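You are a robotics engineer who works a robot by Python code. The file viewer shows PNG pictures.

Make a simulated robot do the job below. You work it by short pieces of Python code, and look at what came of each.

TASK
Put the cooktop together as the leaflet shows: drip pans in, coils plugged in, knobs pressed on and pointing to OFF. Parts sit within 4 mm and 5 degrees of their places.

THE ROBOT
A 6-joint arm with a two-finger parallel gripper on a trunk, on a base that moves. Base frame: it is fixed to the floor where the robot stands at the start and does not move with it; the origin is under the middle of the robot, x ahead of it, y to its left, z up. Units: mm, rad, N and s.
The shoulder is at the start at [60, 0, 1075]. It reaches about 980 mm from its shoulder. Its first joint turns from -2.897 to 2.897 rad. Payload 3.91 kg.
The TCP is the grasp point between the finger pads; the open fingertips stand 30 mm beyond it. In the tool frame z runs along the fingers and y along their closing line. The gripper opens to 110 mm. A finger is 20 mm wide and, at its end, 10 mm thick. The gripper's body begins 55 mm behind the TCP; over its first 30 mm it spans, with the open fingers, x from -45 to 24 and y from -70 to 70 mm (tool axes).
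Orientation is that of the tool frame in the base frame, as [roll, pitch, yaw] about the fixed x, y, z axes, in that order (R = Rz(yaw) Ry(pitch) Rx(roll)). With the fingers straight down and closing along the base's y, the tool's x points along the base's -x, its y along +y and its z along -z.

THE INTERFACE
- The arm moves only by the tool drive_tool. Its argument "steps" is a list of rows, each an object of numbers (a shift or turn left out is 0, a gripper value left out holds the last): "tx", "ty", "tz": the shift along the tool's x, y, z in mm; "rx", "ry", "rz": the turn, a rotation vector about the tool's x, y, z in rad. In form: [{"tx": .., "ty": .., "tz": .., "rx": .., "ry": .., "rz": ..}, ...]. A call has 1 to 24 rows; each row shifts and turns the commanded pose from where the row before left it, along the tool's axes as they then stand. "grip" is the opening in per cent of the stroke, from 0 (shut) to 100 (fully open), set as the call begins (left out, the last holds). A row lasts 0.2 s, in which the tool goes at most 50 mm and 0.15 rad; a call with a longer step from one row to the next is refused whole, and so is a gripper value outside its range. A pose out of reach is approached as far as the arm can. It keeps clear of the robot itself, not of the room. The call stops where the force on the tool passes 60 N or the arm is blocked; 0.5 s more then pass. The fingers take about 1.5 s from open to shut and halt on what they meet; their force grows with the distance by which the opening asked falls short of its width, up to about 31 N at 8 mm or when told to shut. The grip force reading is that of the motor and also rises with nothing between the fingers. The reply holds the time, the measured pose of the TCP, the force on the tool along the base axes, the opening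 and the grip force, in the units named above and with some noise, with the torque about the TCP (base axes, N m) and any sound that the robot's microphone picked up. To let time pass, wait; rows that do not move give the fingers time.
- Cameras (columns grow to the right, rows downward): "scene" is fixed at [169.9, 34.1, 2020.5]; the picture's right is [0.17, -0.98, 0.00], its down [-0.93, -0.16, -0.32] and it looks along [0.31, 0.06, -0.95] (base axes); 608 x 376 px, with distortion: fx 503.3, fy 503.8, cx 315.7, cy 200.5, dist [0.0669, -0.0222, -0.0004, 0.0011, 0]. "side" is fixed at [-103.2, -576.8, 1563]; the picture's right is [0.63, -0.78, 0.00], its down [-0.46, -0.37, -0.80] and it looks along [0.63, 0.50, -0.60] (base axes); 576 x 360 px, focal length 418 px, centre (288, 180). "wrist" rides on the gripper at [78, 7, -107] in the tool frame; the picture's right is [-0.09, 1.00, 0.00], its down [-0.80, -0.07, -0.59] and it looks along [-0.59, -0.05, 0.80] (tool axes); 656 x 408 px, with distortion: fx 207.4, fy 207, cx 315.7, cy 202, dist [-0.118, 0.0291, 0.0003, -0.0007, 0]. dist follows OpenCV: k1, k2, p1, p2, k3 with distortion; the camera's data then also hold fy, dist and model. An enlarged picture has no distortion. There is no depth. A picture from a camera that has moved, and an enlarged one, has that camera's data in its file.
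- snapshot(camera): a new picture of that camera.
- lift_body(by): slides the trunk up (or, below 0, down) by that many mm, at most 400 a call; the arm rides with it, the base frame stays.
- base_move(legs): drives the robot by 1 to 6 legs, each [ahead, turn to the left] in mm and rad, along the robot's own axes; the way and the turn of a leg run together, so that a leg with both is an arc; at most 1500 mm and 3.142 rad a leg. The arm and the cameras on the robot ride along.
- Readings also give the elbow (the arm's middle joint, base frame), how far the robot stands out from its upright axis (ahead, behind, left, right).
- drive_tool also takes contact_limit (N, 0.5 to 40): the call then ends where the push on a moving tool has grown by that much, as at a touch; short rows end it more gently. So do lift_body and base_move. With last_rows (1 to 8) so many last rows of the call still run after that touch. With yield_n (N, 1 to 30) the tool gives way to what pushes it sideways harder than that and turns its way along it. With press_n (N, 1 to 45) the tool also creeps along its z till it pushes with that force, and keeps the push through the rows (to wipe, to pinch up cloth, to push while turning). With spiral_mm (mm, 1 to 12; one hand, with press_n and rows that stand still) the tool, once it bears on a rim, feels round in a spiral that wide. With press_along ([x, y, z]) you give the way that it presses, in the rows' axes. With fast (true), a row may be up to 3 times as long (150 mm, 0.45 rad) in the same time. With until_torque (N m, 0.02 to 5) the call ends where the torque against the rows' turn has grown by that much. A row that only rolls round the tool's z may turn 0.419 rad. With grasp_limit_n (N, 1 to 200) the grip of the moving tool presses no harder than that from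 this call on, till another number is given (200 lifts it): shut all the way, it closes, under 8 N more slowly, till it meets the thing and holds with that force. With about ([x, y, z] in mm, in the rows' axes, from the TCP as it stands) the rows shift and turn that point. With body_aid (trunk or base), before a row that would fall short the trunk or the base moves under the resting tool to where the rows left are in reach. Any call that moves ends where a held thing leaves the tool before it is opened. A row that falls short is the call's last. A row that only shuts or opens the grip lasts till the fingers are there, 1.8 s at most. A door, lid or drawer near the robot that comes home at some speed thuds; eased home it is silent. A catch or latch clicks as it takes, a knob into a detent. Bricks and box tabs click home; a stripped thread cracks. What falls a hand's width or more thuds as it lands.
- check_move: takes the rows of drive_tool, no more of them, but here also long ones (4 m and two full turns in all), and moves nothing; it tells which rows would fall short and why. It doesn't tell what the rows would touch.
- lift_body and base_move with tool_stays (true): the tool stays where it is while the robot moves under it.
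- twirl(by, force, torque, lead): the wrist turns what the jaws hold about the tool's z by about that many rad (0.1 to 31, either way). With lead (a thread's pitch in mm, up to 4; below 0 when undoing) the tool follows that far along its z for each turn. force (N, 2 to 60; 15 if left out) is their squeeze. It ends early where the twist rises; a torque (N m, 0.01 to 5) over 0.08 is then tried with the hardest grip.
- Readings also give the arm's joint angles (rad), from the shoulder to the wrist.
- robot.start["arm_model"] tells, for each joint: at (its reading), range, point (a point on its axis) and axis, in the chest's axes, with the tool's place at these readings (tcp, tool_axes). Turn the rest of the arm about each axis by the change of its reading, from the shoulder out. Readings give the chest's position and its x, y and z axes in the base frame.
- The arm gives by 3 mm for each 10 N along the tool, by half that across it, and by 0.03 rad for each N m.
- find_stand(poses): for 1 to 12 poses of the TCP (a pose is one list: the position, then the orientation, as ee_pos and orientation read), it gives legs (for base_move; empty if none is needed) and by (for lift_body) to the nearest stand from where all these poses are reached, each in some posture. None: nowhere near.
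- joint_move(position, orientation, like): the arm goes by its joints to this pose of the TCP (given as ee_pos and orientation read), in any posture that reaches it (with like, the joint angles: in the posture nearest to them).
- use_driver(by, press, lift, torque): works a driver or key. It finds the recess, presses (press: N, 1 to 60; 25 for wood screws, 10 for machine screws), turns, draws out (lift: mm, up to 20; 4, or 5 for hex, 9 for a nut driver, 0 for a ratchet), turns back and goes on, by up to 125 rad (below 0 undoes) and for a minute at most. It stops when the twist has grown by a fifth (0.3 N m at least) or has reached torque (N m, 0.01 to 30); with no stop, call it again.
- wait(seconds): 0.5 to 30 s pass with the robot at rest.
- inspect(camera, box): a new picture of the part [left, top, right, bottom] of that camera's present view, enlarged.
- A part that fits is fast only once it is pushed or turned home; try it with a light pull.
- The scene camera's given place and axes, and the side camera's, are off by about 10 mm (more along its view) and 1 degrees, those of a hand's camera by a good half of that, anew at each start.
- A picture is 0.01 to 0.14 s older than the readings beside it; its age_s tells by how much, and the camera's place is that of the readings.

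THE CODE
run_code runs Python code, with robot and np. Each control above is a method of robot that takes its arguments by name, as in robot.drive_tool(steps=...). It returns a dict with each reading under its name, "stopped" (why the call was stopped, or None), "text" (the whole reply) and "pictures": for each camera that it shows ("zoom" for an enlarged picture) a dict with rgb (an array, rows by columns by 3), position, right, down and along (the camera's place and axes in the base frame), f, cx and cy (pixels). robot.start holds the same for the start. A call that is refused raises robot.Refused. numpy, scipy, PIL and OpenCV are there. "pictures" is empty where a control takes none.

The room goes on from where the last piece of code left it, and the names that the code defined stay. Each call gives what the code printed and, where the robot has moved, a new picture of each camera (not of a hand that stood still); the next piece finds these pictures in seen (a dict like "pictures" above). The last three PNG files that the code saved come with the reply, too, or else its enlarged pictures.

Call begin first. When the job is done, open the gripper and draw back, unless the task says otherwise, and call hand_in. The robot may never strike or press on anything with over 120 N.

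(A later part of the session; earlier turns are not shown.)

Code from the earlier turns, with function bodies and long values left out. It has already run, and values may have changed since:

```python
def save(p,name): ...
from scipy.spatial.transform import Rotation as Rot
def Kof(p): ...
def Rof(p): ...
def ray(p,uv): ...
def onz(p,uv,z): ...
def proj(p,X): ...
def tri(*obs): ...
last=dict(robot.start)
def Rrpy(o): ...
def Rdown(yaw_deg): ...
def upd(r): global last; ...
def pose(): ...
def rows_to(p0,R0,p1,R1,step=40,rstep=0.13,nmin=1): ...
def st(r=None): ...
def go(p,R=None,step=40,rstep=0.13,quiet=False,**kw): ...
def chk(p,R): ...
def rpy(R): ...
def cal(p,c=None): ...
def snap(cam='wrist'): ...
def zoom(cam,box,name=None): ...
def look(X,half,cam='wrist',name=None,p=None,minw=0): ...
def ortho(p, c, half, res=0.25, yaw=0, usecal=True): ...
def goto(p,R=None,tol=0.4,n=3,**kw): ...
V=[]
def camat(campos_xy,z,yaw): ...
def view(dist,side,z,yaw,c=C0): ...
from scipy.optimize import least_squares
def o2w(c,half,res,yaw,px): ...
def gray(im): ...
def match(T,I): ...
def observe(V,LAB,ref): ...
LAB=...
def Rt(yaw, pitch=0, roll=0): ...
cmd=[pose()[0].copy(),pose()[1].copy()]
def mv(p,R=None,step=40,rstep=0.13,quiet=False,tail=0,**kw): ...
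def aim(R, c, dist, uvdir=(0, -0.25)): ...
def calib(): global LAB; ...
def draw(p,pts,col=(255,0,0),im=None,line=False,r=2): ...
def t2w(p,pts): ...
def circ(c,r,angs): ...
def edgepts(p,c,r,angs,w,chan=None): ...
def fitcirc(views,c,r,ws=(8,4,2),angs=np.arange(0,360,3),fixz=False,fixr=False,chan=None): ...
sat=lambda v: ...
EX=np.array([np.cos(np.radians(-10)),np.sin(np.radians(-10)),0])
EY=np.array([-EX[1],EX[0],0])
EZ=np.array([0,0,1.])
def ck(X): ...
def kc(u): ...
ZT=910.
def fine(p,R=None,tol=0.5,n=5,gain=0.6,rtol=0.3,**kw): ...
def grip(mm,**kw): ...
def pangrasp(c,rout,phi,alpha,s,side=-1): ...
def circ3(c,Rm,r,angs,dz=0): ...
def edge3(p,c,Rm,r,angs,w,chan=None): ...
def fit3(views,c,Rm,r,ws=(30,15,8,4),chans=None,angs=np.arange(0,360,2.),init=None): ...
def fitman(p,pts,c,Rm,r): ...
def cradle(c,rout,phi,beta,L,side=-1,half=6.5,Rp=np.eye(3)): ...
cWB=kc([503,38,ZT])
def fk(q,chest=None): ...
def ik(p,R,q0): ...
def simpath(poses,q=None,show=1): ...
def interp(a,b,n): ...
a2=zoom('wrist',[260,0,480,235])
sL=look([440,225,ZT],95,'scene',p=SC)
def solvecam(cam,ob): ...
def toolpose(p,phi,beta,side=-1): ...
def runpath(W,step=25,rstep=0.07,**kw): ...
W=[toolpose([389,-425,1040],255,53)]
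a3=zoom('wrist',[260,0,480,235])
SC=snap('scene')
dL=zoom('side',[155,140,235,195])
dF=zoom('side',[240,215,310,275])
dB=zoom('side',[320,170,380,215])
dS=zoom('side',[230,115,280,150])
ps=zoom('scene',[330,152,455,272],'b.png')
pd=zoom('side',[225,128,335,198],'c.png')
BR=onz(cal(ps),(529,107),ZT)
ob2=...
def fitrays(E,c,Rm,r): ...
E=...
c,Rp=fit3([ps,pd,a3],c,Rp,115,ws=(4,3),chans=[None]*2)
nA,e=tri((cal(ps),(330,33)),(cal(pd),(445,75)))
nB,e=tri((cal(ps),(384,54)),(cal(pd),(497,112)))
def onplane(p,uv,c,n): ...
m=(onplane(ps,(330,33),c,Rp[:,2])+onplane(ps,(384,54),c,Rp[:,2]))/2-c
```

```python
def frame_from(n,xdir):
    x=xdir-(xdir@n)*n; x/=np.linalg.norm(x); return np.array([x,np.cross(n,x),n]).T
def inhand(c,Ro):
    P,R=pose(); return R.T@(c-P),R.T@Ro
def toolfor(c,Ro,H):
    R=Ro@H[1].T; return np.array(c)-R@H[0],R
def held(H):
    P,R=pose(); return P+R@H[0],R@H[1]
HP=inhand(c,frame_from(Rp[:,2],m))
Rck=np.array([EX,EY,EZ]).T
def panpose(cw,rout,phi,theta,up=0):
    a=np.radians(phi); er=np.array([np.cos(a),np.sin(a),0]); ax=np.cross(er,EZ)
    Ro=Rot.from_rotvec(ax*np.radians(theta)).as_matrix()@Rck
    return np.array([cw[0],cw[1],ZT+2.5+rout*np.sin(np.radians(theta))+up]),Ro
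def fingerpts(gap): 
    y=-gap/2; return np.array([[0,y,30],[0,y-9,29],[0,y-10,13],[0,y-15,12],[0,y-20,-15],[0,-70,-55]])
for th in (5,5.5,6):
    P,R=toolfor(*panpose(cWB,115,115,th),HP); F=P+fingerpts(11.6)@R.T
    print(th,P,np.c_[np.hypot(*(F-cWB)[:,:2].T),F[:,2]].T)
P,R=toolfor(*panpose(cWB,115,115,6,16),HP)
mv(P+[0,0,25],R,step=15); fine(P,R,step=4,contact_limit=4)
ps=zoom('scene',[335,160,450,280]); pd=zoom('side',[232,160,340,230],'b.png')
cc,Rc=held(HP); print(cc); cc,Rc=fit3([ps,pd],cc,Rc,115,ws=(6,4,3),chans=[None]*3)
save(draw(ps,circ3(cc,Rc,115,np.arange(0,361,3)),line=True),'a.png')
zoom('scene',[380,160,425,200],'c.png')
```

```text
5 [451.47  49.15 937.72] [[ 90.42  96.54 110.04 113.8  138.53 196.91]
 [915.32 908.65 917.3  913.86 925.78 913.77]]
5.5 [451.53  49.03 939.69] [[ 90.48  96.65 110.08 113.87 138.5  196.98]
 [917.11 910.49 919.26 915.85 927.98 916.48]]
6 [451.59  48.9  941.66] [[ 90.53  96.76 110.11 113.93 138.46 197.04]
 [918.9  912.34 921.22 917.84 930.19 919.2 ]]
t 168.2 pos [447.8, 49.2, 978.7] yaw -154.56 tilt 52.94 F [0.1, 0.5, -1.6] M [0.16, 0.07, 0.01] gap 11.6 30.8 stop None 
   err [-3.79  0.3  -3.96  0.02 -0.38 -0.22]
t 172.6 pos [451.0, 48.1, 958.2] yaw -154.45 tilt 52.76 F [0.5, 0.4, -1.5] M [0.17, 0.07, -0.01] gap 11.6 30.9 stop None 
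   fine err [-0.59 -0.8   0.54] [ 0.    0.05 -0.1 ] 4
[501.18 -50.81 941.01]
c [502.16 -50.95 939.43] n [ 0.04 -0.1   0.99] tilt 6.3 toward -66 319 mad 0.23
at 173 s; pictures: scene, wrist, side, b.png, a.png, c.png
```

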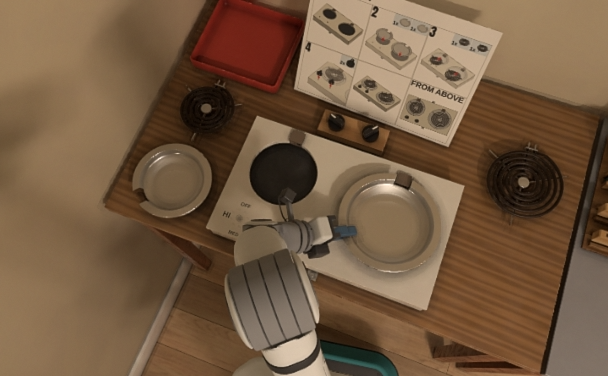

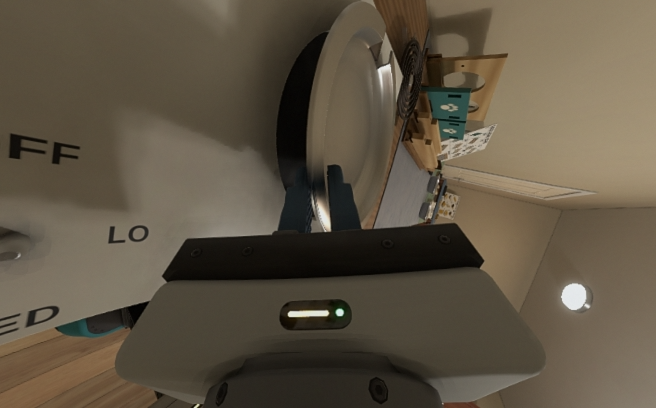

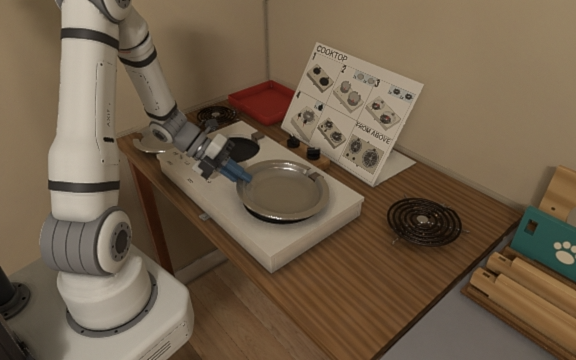

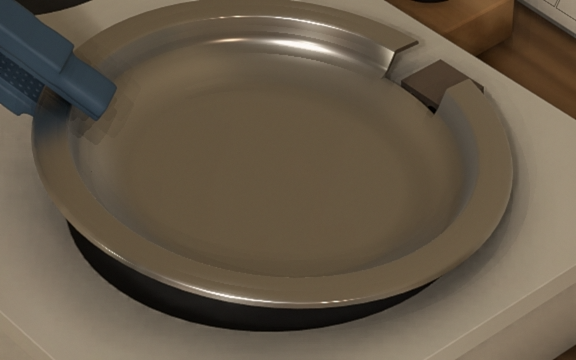

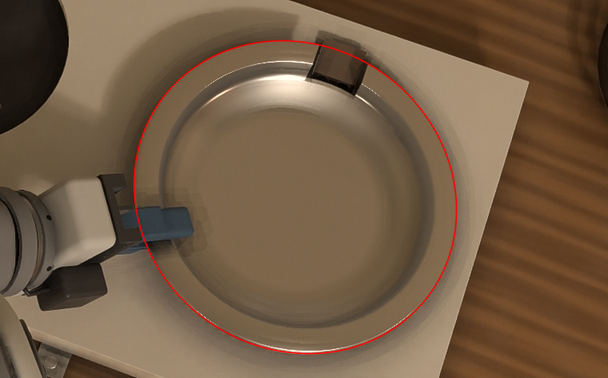

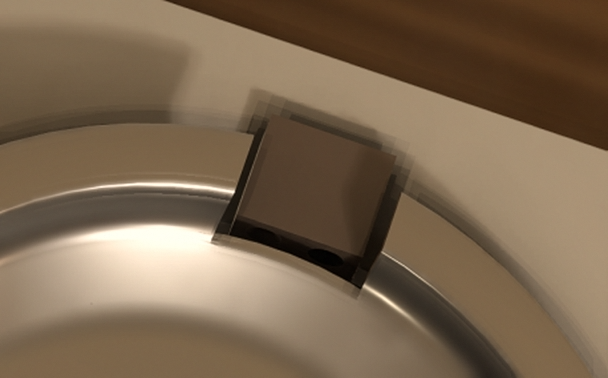

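```python
for k in range(6):
    r=mv(cmd[0]-[0,0,3],step=1,contact_limit=4,quiet=True,tail=2); st()
    if r['stopped'] or last['force'][2]>1.5: break
upd(robot.wait(seconds=1)); st(); print(held(HP)[0])
ps=zoom('scene',[335,160,450,280]); pd=zoom('side',[232,160,340,230],'b.png')
cc,Rc=held(HP); cc,Rc=fit3([ps,pd],cc,Rc,115,ws=(6,4,3),chans=[None]*3)
zoom('scene',[380,160,425,200],'c.png'); zoom('wrist',[240,0,440,235],'a.png')
```

```text
t 173.8 pos [449.9, 48.2, 953.3] yaw -154.50 tilt 52.99 F [0.2, -0.9, -1.6] M [0.13, 0.09, 0.0] gap 11.6 31.0 stop None 
t 175.0 pos [450.3, 48.0, 951.2] yaw -154.50 tilt 52.99 F [-0.7, -0.5, -0.7] M [0.15, 0.07, 0.0] gap 11.6 30.7 stop None 
t 176.2 pos [450.3, 47.3, 947.9] yaw -154.50 tilt 52.99 F [-1.7, 0.0, -0.9] M [0.14, 0.05, 0.01] gap 11.6 31.0 stop None 
t 177.5 pos [451.8, 46.4, 944.2] yaw -154.50 tilt 52.99 F [0.0, 0.9, -1.9] M [0.14, 0.04, 0.01] gap 11.6 30.1 stop None 
t 178.7 pos [450.7, 48.2, 941.3] yaw -154.56 tilt 53.04 F [-1.2, -0.5, -1.4] M [0.06, 0.03, 0.05] gap 11.6 30.0 stop None 
t 179.9 pos [451.4, 48.7, 938.2] yaw -154.56 tilt 53.33 F [0.2, -0.2, 0.1] M [-0.1, -0.02, -0.07] gap 11.6 31.2 stop None 
t 180.9 pos [451.3, 48.6, 938.2] yaw -154.56 tilt 53.33 F [-0.1, 0.1, -0.6] M [-0.06, 0.02, -0.01] gap 11.6 30.9 stop None 
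[501.33 -50.57 922.12]
c [502.74 -50.79 921.81] n [ 0.04 -0.09  0.99] tilt 5.6 toward -65 336 mad 0.27
at 181 s; pictures: scene, wrist, side, b.png, c.png, a.png
```

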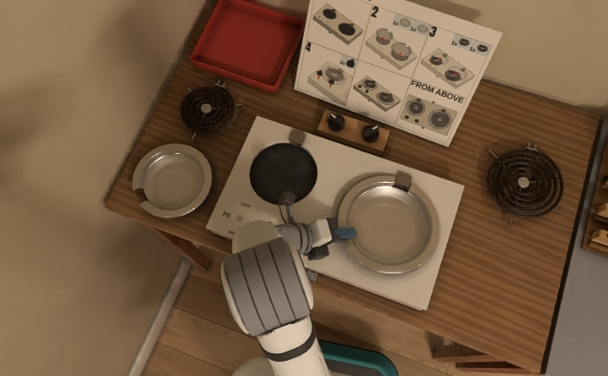

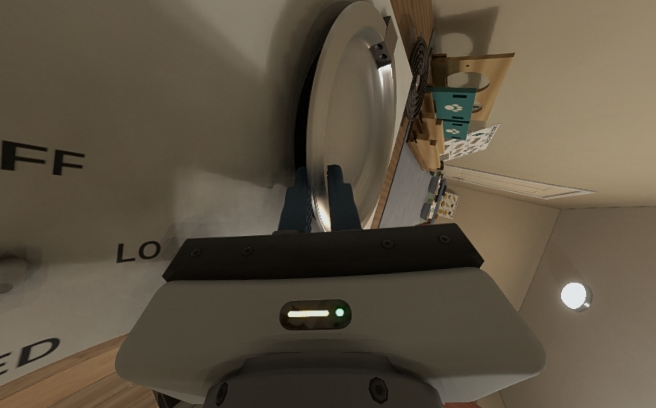

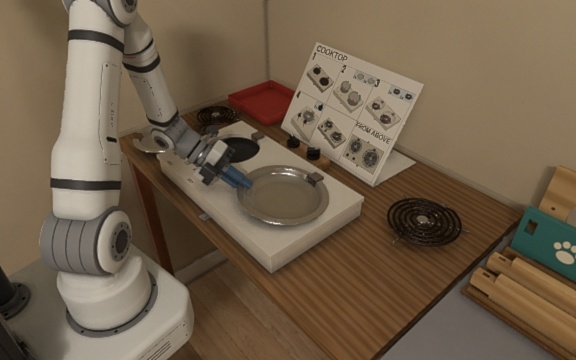

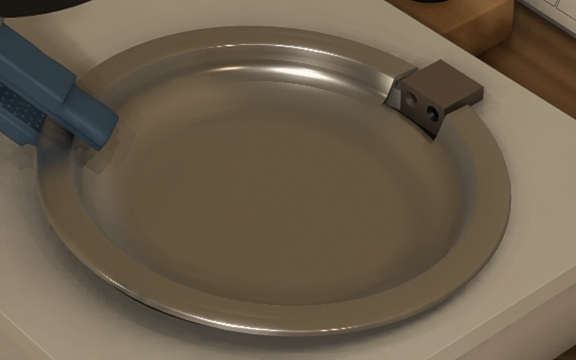

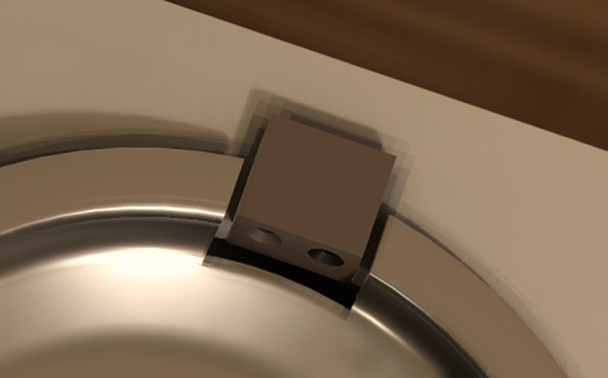

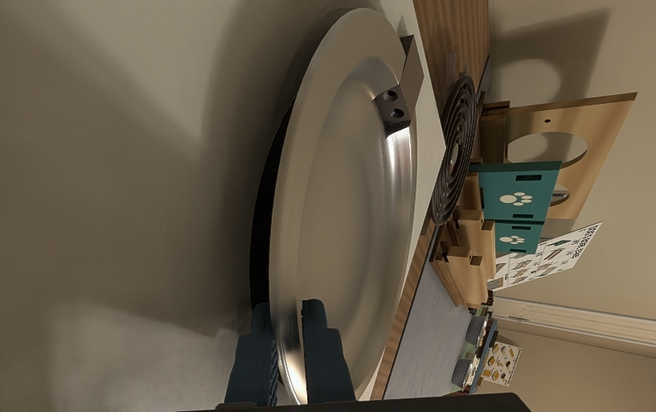

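```python
def release_pan(phi):
    a=np.radians(phi); er=np.array([np.cos(a),np.sin(a),0]); ax=np.cross(er,EZ)
    mv(cmd[0]+[0,0,2.5],step=1.5,quiet=True)
    grip(20)
    piv=cmd[0]+cmd[1]@np.array([0,-18,29.]); P0,R0=cmd[0].copy(),cmd[1].copy()
    W=[]
    for ang,out,up in [(4,2,0.3),(8,5,0.6),(13,9,1.0),(13,14,1)]:
        Q=Rot.from_rotvec(ax*np.radians(ang)).as_matrix(); W.append((piv+Q@(P0-piv)+er*out+EZ*up,Q@R0))
    runpath(W,step=1.5,rstep=0.02,contact_limit=6)
    return er
er=release_pan(115)
zoom('side',[232,160,340,230],'b.png');zoom('wrist',[240,0,440,235],'a.png')
```

```text
t 182.5 pos [451.8, 47.8, 941.7] yaw -153.99 tilt 53.04 F [-0.2, -3.0, 2.7] M [-0.15, 0.02, 0.02] gap 19.3 0.0 stop None 
t 184.1 pos [451.5, 45.2, 941.8] yaw -154.10 tilt 49.89 F [1.2, -3.5, 2.3] M [-0.15, -0.03, 0.01] gap 19.0 0.1 stop stopped in row 5: the force on the tool changed by as much as was asked; the commanded pose now lies on the row's line, as far along as the tool got 
   err [ 1.97 -9.06 -3.99]
at 184 s; pictures: scene, wrist, side, b.png, a.png
```

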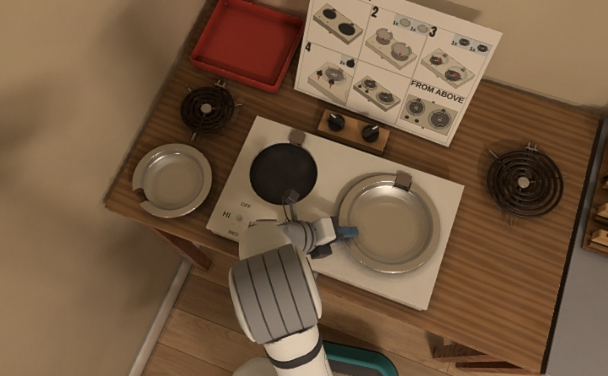

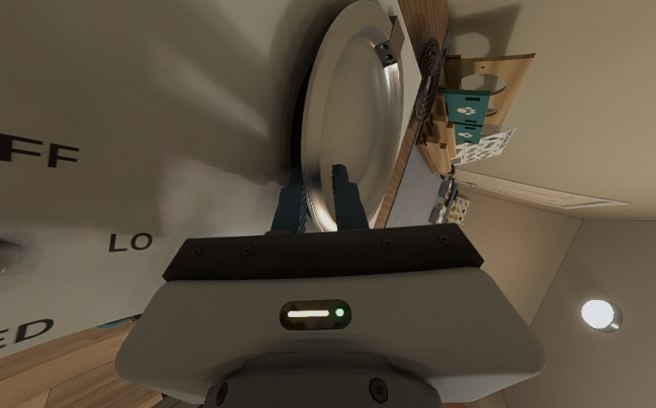

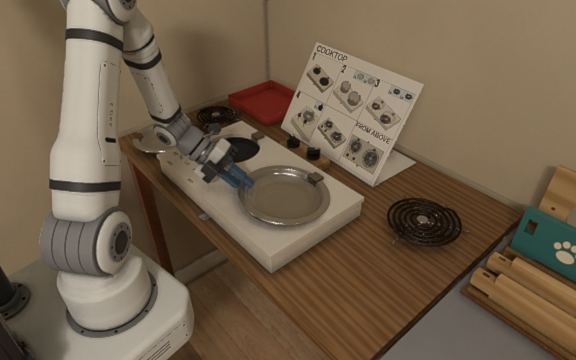

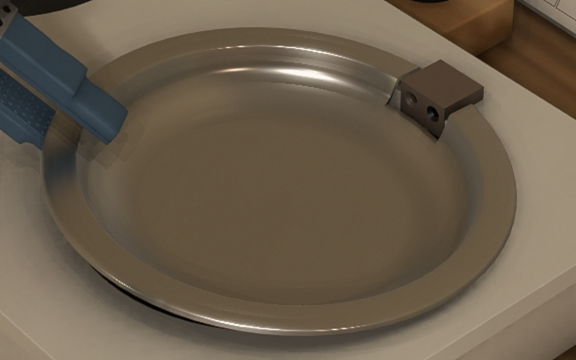

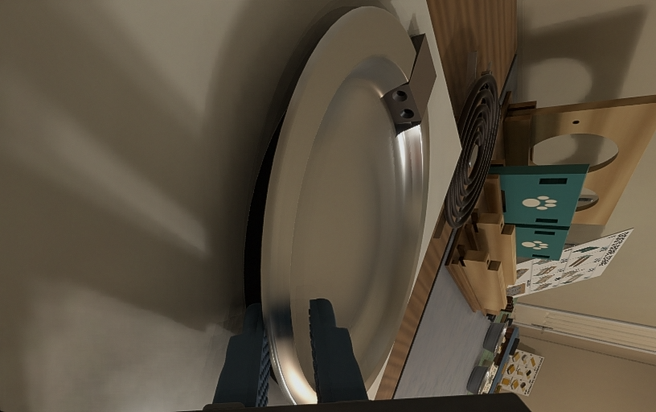

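```python
def backout(phi,seq,gap=20):
    a=np.radians(phi); er=np.array([np.cos(a),np.sin(a),0]); ax=np.cross(er,EZ)
    piv=cmd[0]+cmd[1]@np.array([0,-gap/2-8,29.]); P0,R0=cmd[0].copy(),cmd[1].copy()
    W=[]
    for ang,out,up in seq:
        Q=Rot.from_rotvec(ax*np.radians(ang)).as_matrix(); W.append((piv+Q@(P0-piv)+er*out+EZ*up,Q@R0))
    return runpath(W,step=1.5,rstep=0.02,contact_limit=6)
backout(115,[(0,1,3),(4,5,4),(9,12,4)])
F=pose()[0]+fingerpts(19.3)@pose()[1].T; print(np.c_[np.hypot(*(F-cWB)[:,:2].T),F[:,2]].T)
zoom('side',[232,160,340,230],'b.png');zoom('wrist',[240,0,440,235],'a.png')
```

```text
t 187.1 pos [449.5, 54.8, 947.9] yaw -154.79 tilt 40.17 F [-0.5, 0.9, -1.0] M [0.05, 0.01, 0.02] gap 19.9 0.7 stop None 
   err [0.87 3.44 0.85]
[[105.15 112.67 123.75 128.22 149.45 206.08]
 [918.76 913.72 925.3  922.85 940.26 944.82]]
at 187 s; pictures: scene, wrist, side, b.png, a.png
```

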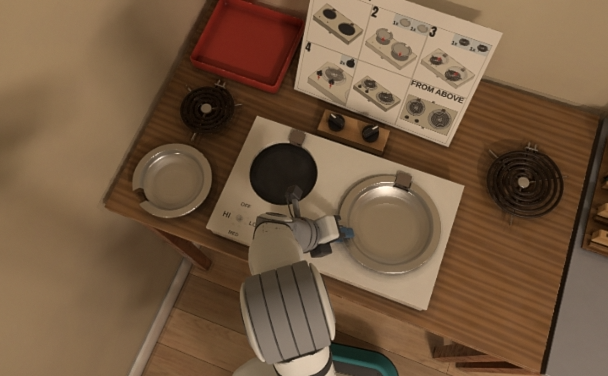

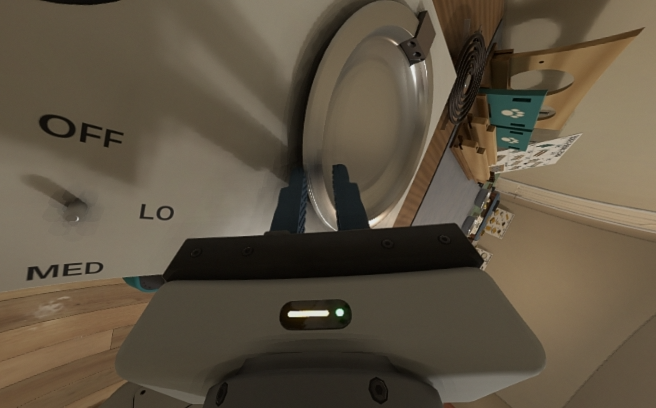

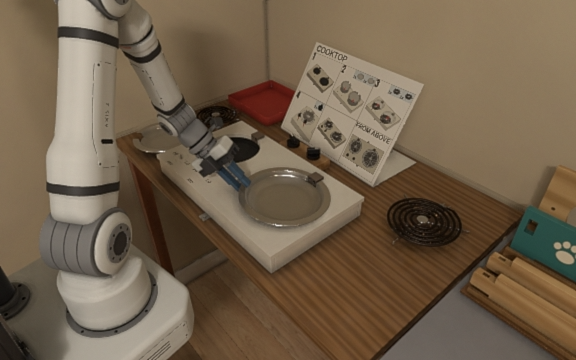

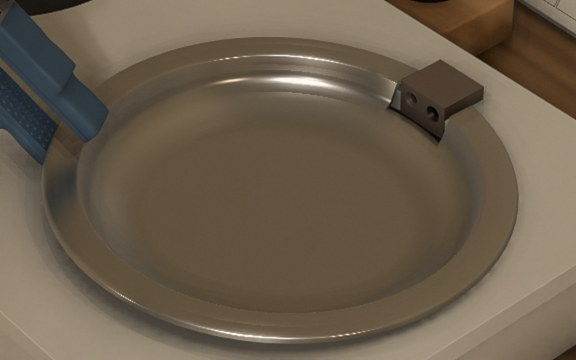

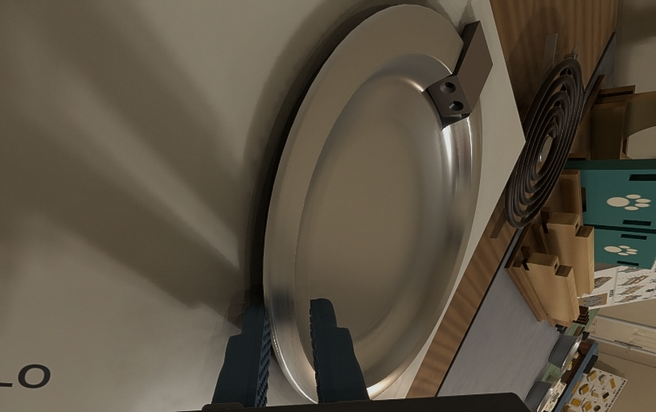

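```python
backout(115,[(5,6,-1.5),(8,16,-1.5)])
mv(cmd[0]+er*5+[0,0,15],step=3,contact_limit=4); mv(cmd[0]+[0,0,70],step=20)
upd(robot.wait(seconds=0.5))
ps=zoom('scene',[335,160,450,280]); pd=zoom('side',[232,160,340,235],'b.png')
cc,Rc=fit3([ps,pd],cWB+[0,0,2.5],np.eye(3),115,ws=(8,4,3),chans=[None]*3); print(cWB)
save(draw(ps,circ3(cc,Rc,115,np.arange(0,361,3)),line=True),'a.png')
zoom('scene',[380,160,425,200],'c.png')
```

```text
t 189.7 pos [444.1, 59.9, 945.4] yaw -154.79 tilt 33.29 F [-0.5, 0.2, 1.0] M [-0.03, 0.01, -0.01] gap 19.4 0.0 stop stopped in row 10: the force on the tool changed by as much as was asked; the commanded pose now lies on the row's line, as far along as the tool got 
   err [ 0.23 -1.66 -0.57]
t 191.2 pos [441.8, 64.2, 959.6] yaw -154.90 tilt 33.18 F [0.1, -0.1, 0.1] M [0.0, 0.01, 0.01] gap 19.7 0.0 stop None 
   err [-0.19 -0.23 -0.8   0.15 -0.06 -0.11]
t 192.4 pos [444.6, 64.6, 1027.7] yaw -154.85 tilt 33.12 F [-0.4, -0.8, -0.6] M [0.01, 0.05, -0.02] gap 19.7 0.0 stop None 
   err [ 2.61  0.17 -2.7   0.18  0.02 -0.05]
c [502.8  -53.08 910.76] n [-0.01 -0.    1.  ] tilt 0.8 toward -166 360 mad 0.25
[501.96 -49.92 910.  ]
at 193 s; pictures: scene, wrist, side, b.png, a.png, c.png
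```

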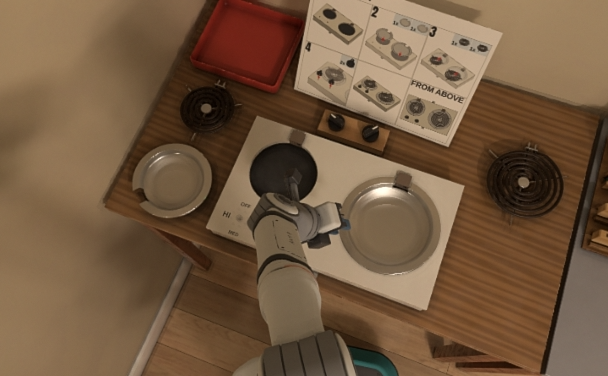

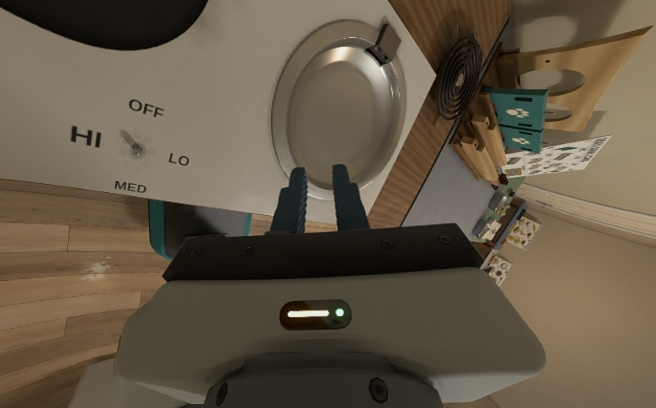

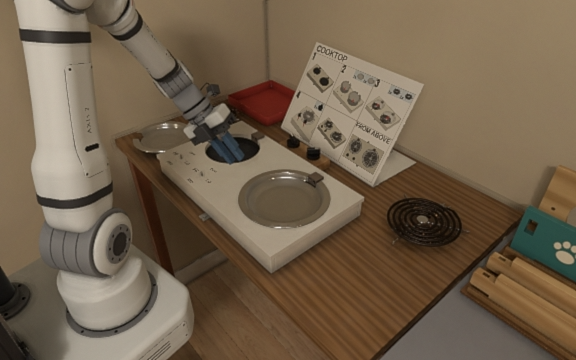

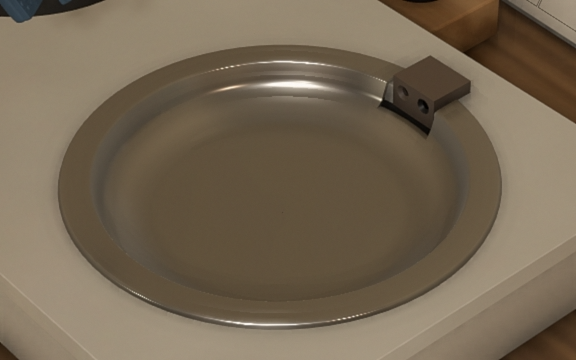

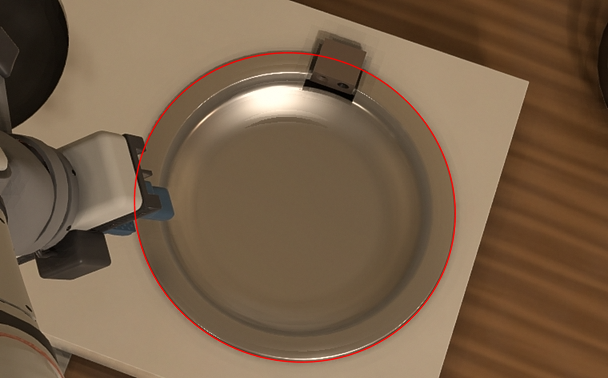

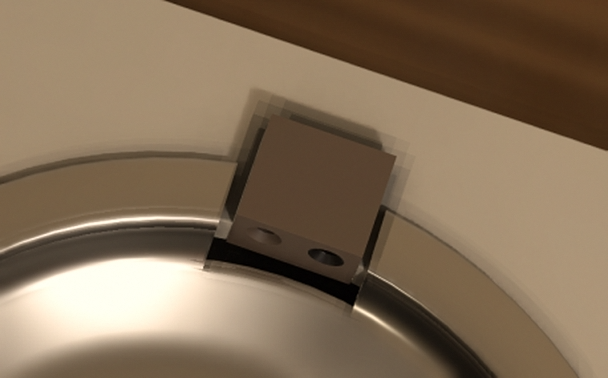

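```python
mv([480,0,1060],Rdown(-100),step=30,rstep=0.1)
P,R=view(70,0,1060,-10,cWB); mv(P,R); upd(robot.wait(seconds=0.5))
w=look(cWB,125)
c,r_=fitcirc([w],cWB+[0,-3,2],115,ws=(3,2,1.5),fixz=True); print(ck(c))
o=ortho(w,cWB+[0,0,1],150,0.35,-10); save(o,'a.png')
w2=look(kc([605,38,912]),30); save(ortho(w2,kc([605,38,912]),30,0.1,-10),'b.png')
```

```text
t 193.9 pos [451.7, 47.7, 1036.6] yaw -140.35 tilt 25.07 F [-1.0, -0.6, 0.3] M [0.01, -0.01, 0.03] gap 19.7 0.1 stop None 
   err [-28.3   47.7  -23.4  -14.32 -21.19 -39.32]
t 194.3 pos [451.3, 45.6, 1036.3] yaw -139.89 tilt 25.48 F [-0.3, -0.4, 0.1] M [0.0, 0.0, -0.07] gap 19.7 0.0 stop None 
   err [ -57.32  103.81  -23.7     5.98  -31.16 -126.89]
circle [504.41 -50.06 912.  ] 113.59 n 104 mad 0.33
[505.44  38.29 912.  ]
at 195 s; pictures: scene, wrist, side, a.png, b.png
```

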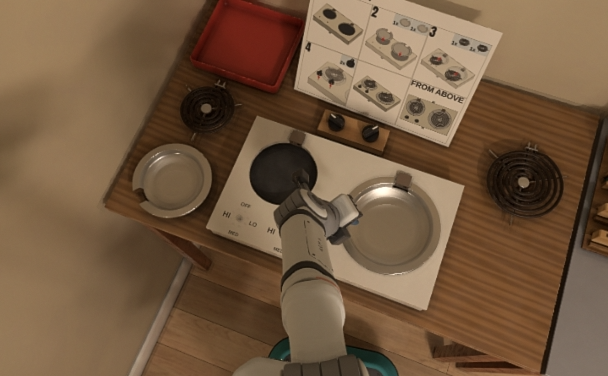

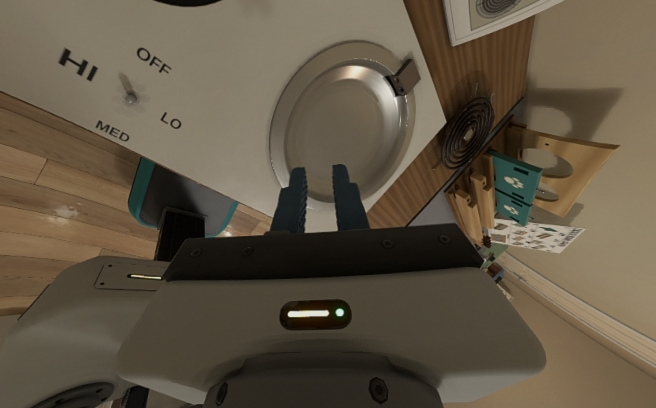

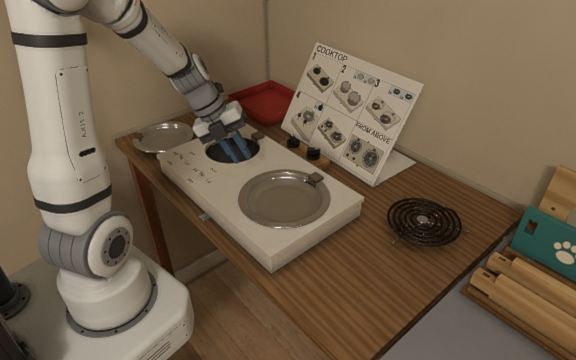

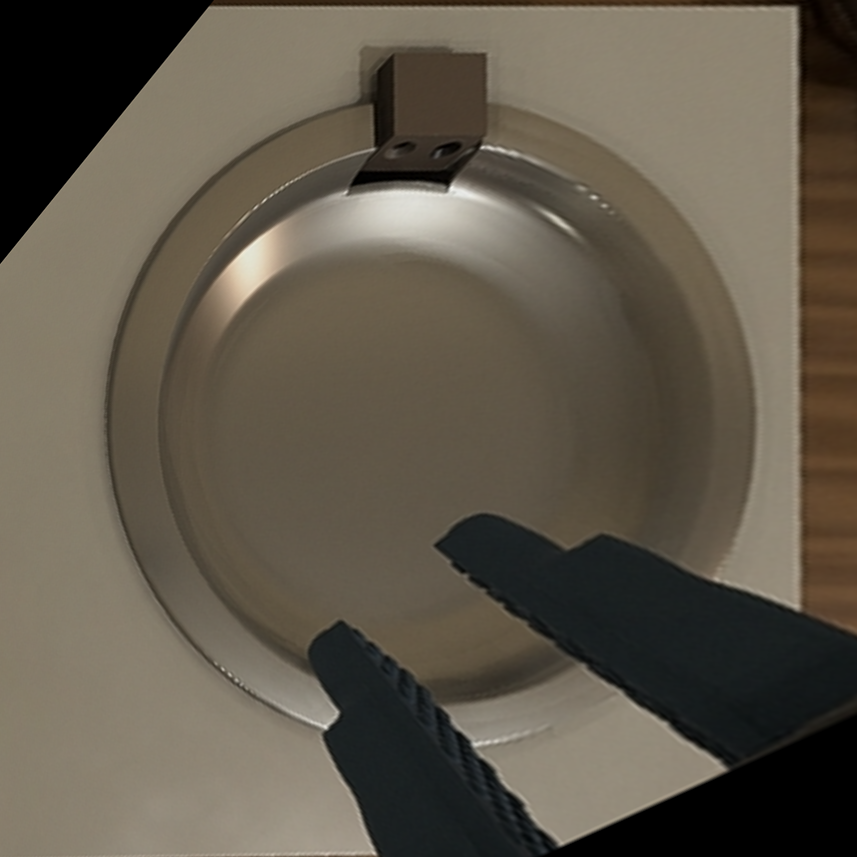

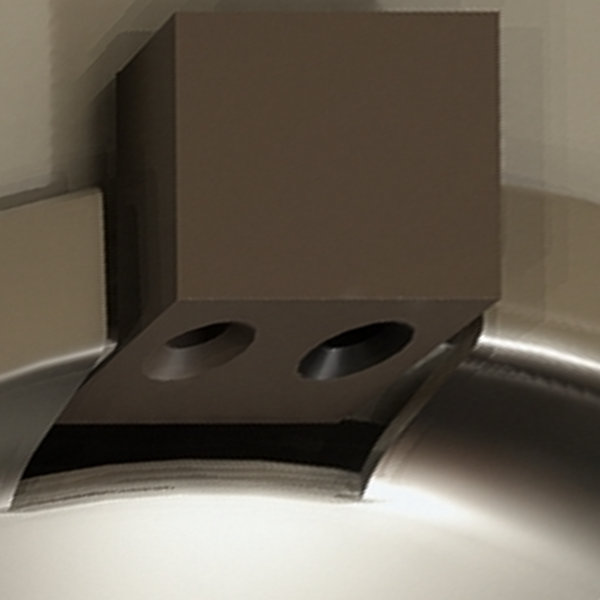

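```python
print(last['text'])
cmd[0],cmd[1]=pose()
class Short(Exception): pass
def send(rows,p,R,quiet,**kw):
    for i in range(0,len(rows),24):
        r=upd(robot.drive_tool(steps=rows[i:i+24],**kw))
        extra=[l for l in r['text'].split('\n') if l.split(':')[0] not in r and l!=r['stopped']]
        if extra: print('  NOTE',extra)
        if r['stopped'] or any('short' in l or 'reach' in l for l in extra): break
    p1,R1=pose(); e=np.r_[p1-p,np.degrees(Rot.from_matrix(R1@R.T).as_rotvec())]
    short=np.linalg.norm(e[:3])>12 or np.linalg.norm(e[3:])>3
    if r['stopped'] or short: cmd[0],cmd[1]=pose()
    else: cmd[0],cmd[1]=p.copy(),R.copy()
    if not quiet or r['stopped'] or short: st(); print('   err',e)
    if short and not r['stopped']: print(r['text']); raise Short()
    return r
def mv(p,R=None,step=40,rstep=0.13,quiet=False,tail=0,**kw):
    R=cmd[1] if R is None else R; p=np.array(p,float)
    return send(rows_to(cmd[0],cmd[1],p,R,step,rstep)+[dict(tx=0.)]*tail,p,R,quiet,**kw)
def runpath(W,step=25,rstep=0.07,quiet=False,**kw):
    rows=[];p,R=cmd
    for w in W: rows+=rows_to(p,R,np.array(w[0],float),w[1],step,rstep); p,R=np.array(w[0],float),w[1]
    return send(rows,p,R,quiet,**kw)
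print(np.degrees(last['joint angles']))
```

```text
time_s: 194.8
ee_pos: [451.4, 45.5, 1036.2]
orientation: [2.698, 0.033, 0.7]
force: [0.0, -0.4, 0.5]
mean force: [-0.36, 0.17, 0.23]
moment: [0.01, -0.01, -0.02]
finger_gap: 19.7
finger_force: 0.0
joint angles: [-0.333, 0.11, 0.0, 2.292, -0.674, 0.721, -3.007]
elbow: [137.5, 25.6, 1469.5]
trunk travel left (down, up): [-500.0, 110.0]
robot x, y, heading: [0.7, -1.3, 0.001]
stands out: [508.0, 260.0, 263.0, 263.0]
chest position: [-0.4, -0.5, 1075.0]
chest axes: [[1.0, 0.0, -0.0001], [0.0, 1.0, 0.0], [0.0001, 0.0, 1.0]]
[ -19.08    6.3     0.    131.32  -38.62   41.31 -172.29]
at 195 s; pictures: none, as the robot has not moved
```

```python
def jm(p,R,like=None):
    kw=dict(like=[float(x) for x in like]) if like is not None else {}
    r=upd(robot.joint_move(position=[float(x) for x in p],orientation=[float(x) for x in rpy(R)],**kw))
    if r['stopped']: cmd[0],cmd[1]=pose()
    else: cmd[0],cmd[1]=np.array(p,float),R.copy()
    st(); print('  q',np.degrees(last['joint angles']).round(0)); return r
mv(cmd[0]+[0,0,50])
P,R=view(70,0,1075,-10,cWB); jm(P,R,like=[0.1,0.3,0,1.9,0,1.0,0]); upd(robot.wait(seconds=0.5))
w=look(cWB,125)
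c,r_=fitcirc([w],cWB+[0,-2,2],115,ws=(3,2,1.5),fixz=True); print(ck(c))
o=ortho(w,cWB+[0,0,1],160,0.35,-10); save(o,'a.png')
w2=look(kc([605,38,912]),30); save(ortho(w2,kc([605,38,912]),30,0.1,-10),'b.png')
```

```text
t 195.5 pos [451.1, 47.4, 1041.5] yaw -139.84 tilt 25.74 F [0.5, -1.0, 0.6] M [0.0, 0.01, -0.02] gap 19.7 0.2 stop None 
   err [ -0.3    1.9  -44.7   -0.4    0.12   0.07]
time_s: 195.5
ee_pos: [451.1, 47.4, 1041.5]
orientation: [2.694, 0.039, 0.701]
force: [0.5, -1.0, 0.6]
moment: [0.0, 0.01, -0.02]
finger_gap: 19.7
finger_force: 0.2
joint angles: [-0.342, 0.099, 0.0, 2.283, -0.67, 0.744, -3.011]
elbow: [132.3, 23.0, 1468.8]
out of reach, approached as far as the arm can: row 1 (row 1: joint 6 at its end (1 is at the shoulder); short by 17.0 mm and 0.017 rad)
joints allow a turn about the tool's z of: [5.934, 0.0]
trunk travel left (down, up): [-500.0, 110.0]
robot x, y, heading: [0.7, -1.3, 0.001]
stands out: [507.0, 260.0, 263.0, 263.0]
chest position: [-0.2, -0.5, 1075.0]
chest axes: [[1.0, 0.0, -0.0003], [0.0, 1.0, 0.0], [0.0003, 0.0, 1.0]]
Traceback (most recent call last):
  File "code46", line 8, in <module>
    mv(cmd[0]+[0,0,50])
    ~~^^^^^^^^^^^^^^^^^
  File "code45", line 20, in mv
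    return send(rows_to(cmd[0],cmd[1],p,R,step,rstep)+[dict(tx=0.)]*tail,p,R,quiet,**kw)
  File "code45", line 16, in send
    if short and not r['stopped']: print(r['text']); raise Short()
                                                     ^^^^^^^^^^^^^
Short
at 195 s; pictures: scene, wrist, side
```

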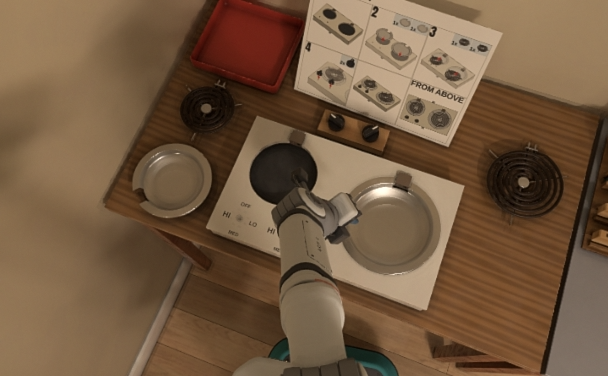

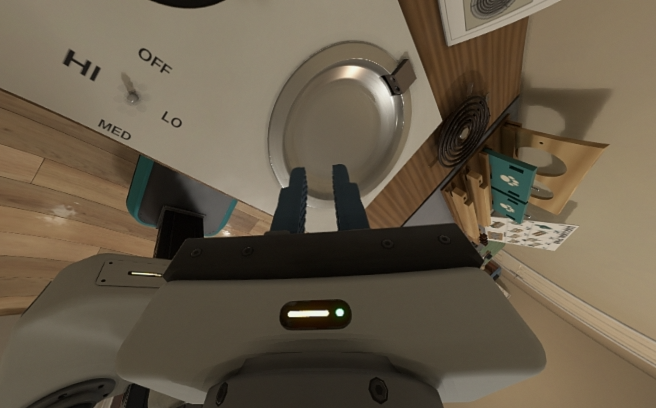

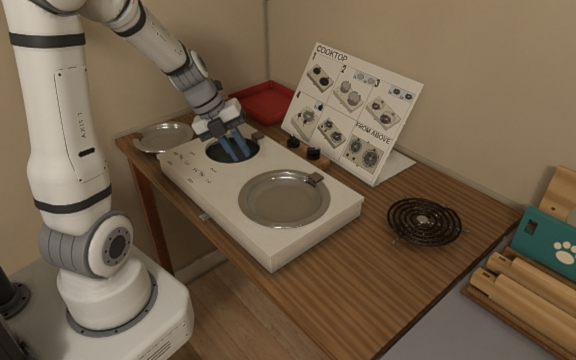

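```python
P,R=view(70,0,1075,-10,cWB); jm(P,R,like=[0.1,0.3,0,1.9,0,1.0,0]); upd(robot.wait(seconds=0.5))
w=look(cWB,125)
c,r_=fitcirc([w],cWB+[0,-2,2],115,ws=(3,2,1.5),fixz=True); print(ck(c))
o=ortho(w,cWB+[0,0,1],160,0.35,-10); save(o,'a.png')
w2=look(kc([605,38,912]),30); save(ortho(w2,kc([605,38,912]),30,0.1,-10),'b.png')
```

```text
t 199.5 pos [509.2, -58.2, 1075.0] yaw -10.06 tilt 0.11 F [0.1, 0.4, -0.5] M [0.02, -0.02, -0.01] gap 19.7 0.0 stop None 
  q [  7.  13.   0. 111.  -0.  56.   3.]
circle [502.04 -53.08 912.  ] 114.43 n 108 mad 0.34
[503.63  34.9  912.  ]
at 200 s; pictures: scene, wrist, side, a.png, b.png
```

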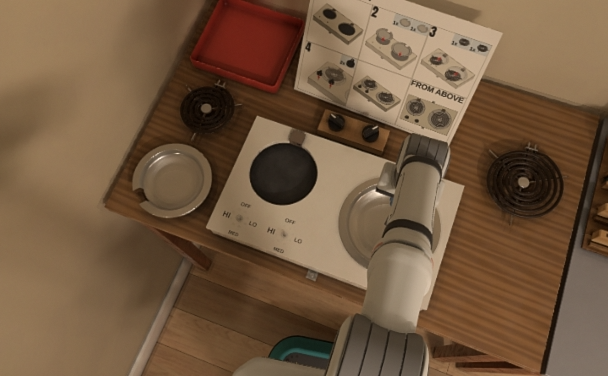

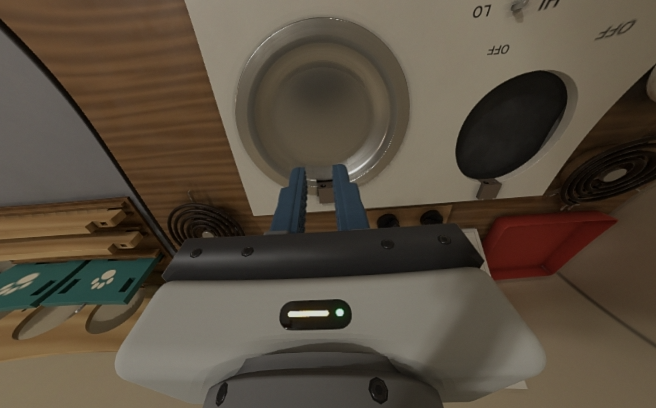

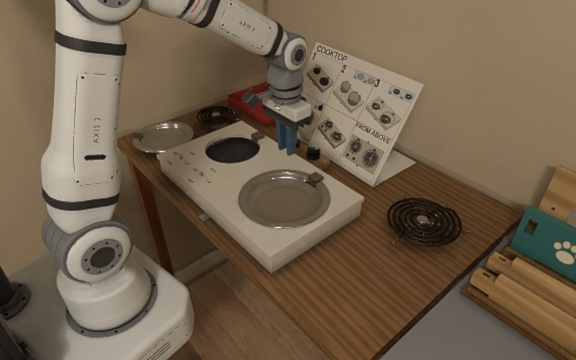

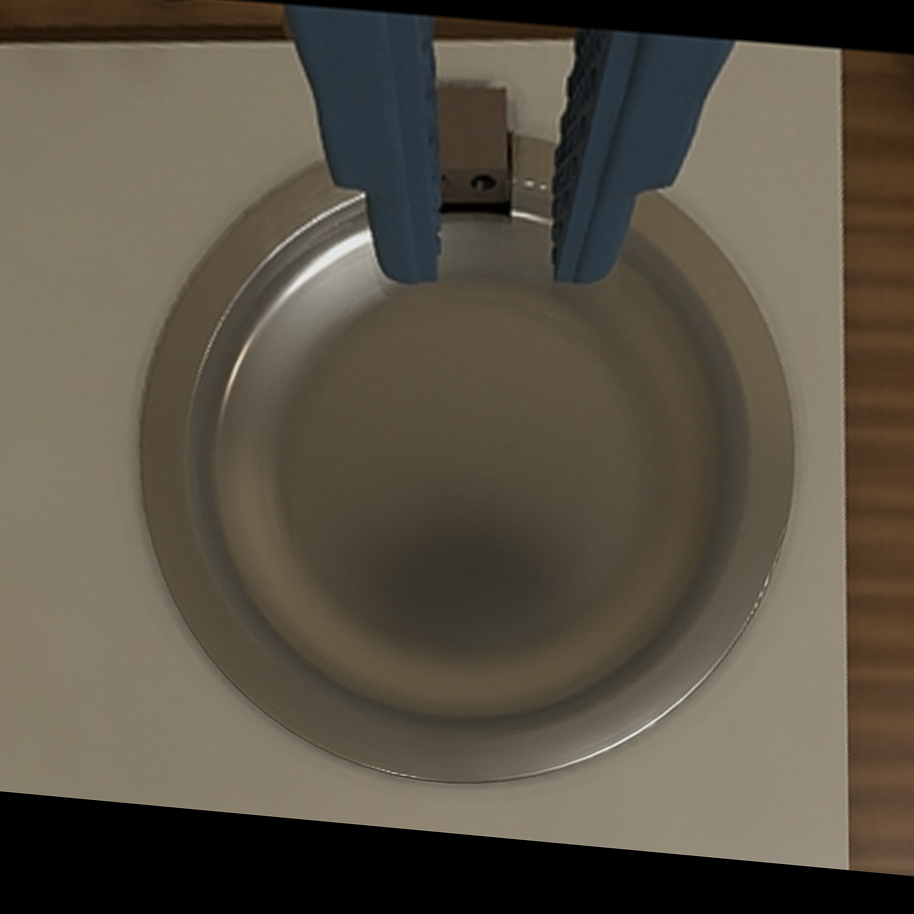

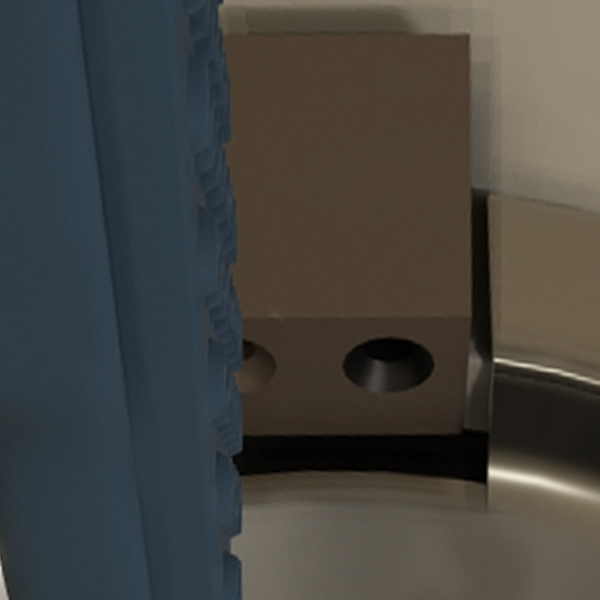

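```python
def pan_side(c0,r,box):
    p=zoom('side',box); c,_=fitcirc([p],c0,r,ws=(2.5,1.5),fixz=True,fixr=True); return c
boxB=[232,160,340,235]
cref=pan_side(np.array([502.5,-53,911.5]),114.7,boxB)
T0=kc([503.5,35+80,0])
mv([T0[0],T0[1],965],Rdown(-10),grip=0,tail=2); fine([T0[0],T0[1],936.5],Rdown(-10),step=3,contact_limit=4)
c=cref
for k in range(14):
    r=mv(cmd[0]+EY*1.0,step=0.5,quiet=True,tail=1)
    if k>=3:
        c=pan_side(c,114.7,boxB); d=ck(c)-ck(cref); print(k,ck(pose()[0]),last['force'],d)
        if d[1]>1.8 or abs(last['force'][1])>4: break
mv(cmd[0]-EY*6,step=2); mv(cmd[0]+[0,0,60]); 
c=pan_side(c,114.7,boxB); print(ck(c)-ck(cref))
```

```text
circle [503.23 -52.98 911.5 ] 114.7 n 120 mad 0.37
t 201.4 pos [513.7, 27.6, 965.9] yaw -9.95 tilt 0.11 F [0.0, -0.2, 0.1] M [-0.02, -0.04, -0.01] gap 0.0 23.9 stop None 
   err [-2.12  1.78  0.9  -0.1  -0.04  0.05]
t 206.2 pos [515.8, 25.1, 937.2] yaw -9.89 tilt 0.44 F [-0.2, -0.7, 0.3] M [0.0, 0.02, 0.0] gap 0.0 24.2 stop None 
   fine err [-0.02 -0.72  0.7 ] [0.41 0.16 0.11] 4
circle [503.17 -53.03 911.5 ] 114.7 n 115 mad 0.41
3 [502.86 116.79 938.3 ] [-0.1, 0.3, 0.0] [-0.05 -0.06  0.  ]
circle [503.06 -52.55 911.5 ] 114.7 n 114 mad 0.38
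4 [502.81 118.82 938.6 ] [0.9, 0.6, 0.5] [-0.25  0.4   0.  ]
circle [503.18 -52.38 911.5 ] 114.7 n 115 mad 0.48
5 [504.57 119.74 938.3 ] [-0.1, -0.6, 0.7] [-0.15  0.58  0.  ]
circle [502.92 -50.77 911.5 ] 114.7 n 115 mad 0.43
6 [502.78 121.25 938.4 ] [-0.7, 0.5, 0.1] [-0.69  2.13  0.  ]
t 212.5 pos [515.8, 26.1, 937.5] yaw -10.00 tilt 0.39 F [-0.2, -0.6, 0.4] M [0.01, 0.01, -0.01] gap 0.0 24.2 stop None 
   err [-0.01  0.37 -0.98  0.12  0.06  0.16]
t 213.4 pos [518.0, 24.8, 997.1] yaw -10.00 tilt 0.39 F [-0.7, -0.1, -0.5] M [-0.01, 0.0, 0.02] gap 0.0 24.1 stop None 
   err [ 2.19 -0.93 -1.38  0.12  0.06  0.16]
circle [503.05 -50.57 911.5 ] 114.7 n 120 mad 0.38
[-0.59  2.34  0.  ]
at 213 s; pictures: scene, wrist, side, 379_zoom.png, 381_zoom.png, 384_zoom.png
```

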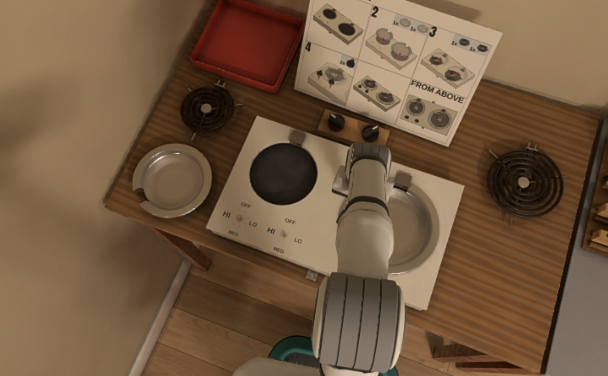

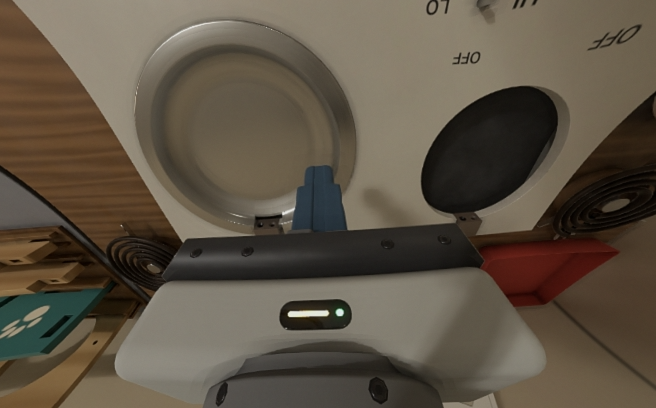

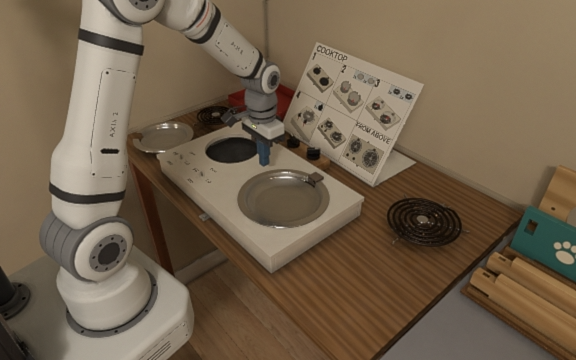

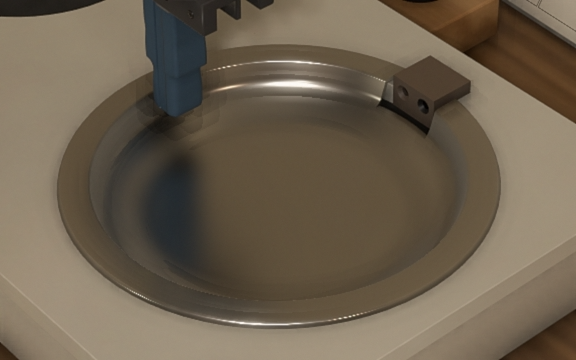

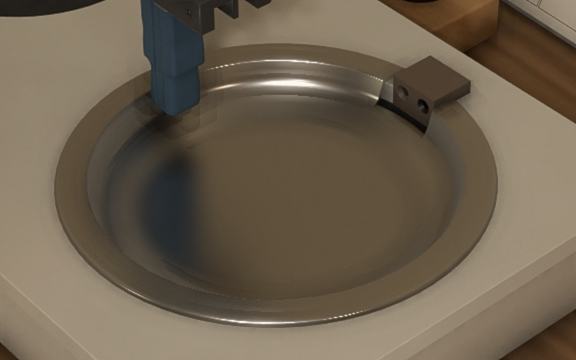

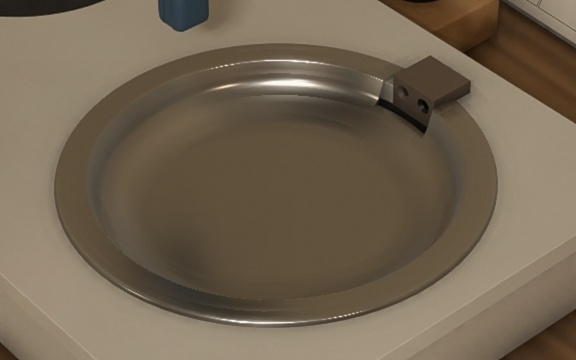

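```python
ps=zoom('scene',[100,130,240,225],'a.png'); pd=zoom('side',[110,108,205,165],'b.png')
SC=snap('scene')
c0=onz(cal(SC),(172,180),875); print(c0)
cPS,rPS=fitcirc([ps],[c0[0],c0[1],875.5],95,ws=(6,3,2),fixz=True,chan=sat)
cPS,rPS=fitcirc([ps,pd],cPS,rPS,ws=(2,1.5))
print('table corner',ck(onz(cal(SC),(104,205),850)))
print('floor/wall',[ck(onz(cal(SC),u,0)) for u in[(130,372),(185,265)]])
mv([470,330,1080],Rdown(30),grip=100); upd(robot.wait(seconds=0.5))
w=look(cPS,110,name='c.png')
```

```text
[524.9  474.03 875.  ]
circle [525.75 473.75 875.5 ] 95.89 n 120 mad 0.27
circle [525.38 473.03 877.16] 95.49 n 240 mad 0.4
table corner [324.41 692.28 850.  ]
floor/wall [array([-98.52, 737.47,   0.  ]), array([338.27, 724.51,   0.  ])]
t 215.4 pos [466.9, 330.2, 1079.7] yaw 30.11 tilt 0.19 F [-0.1, 1.1, -0.3] M [0.02, 0.01, 0.02] gap 109.6 0.0 stop None 
   err [-3.1   0.2  -0.3   0.01 -0.19  0.11]
at 216 s; pictures: scene, wrist, side, a.png, b.png, c.png
```

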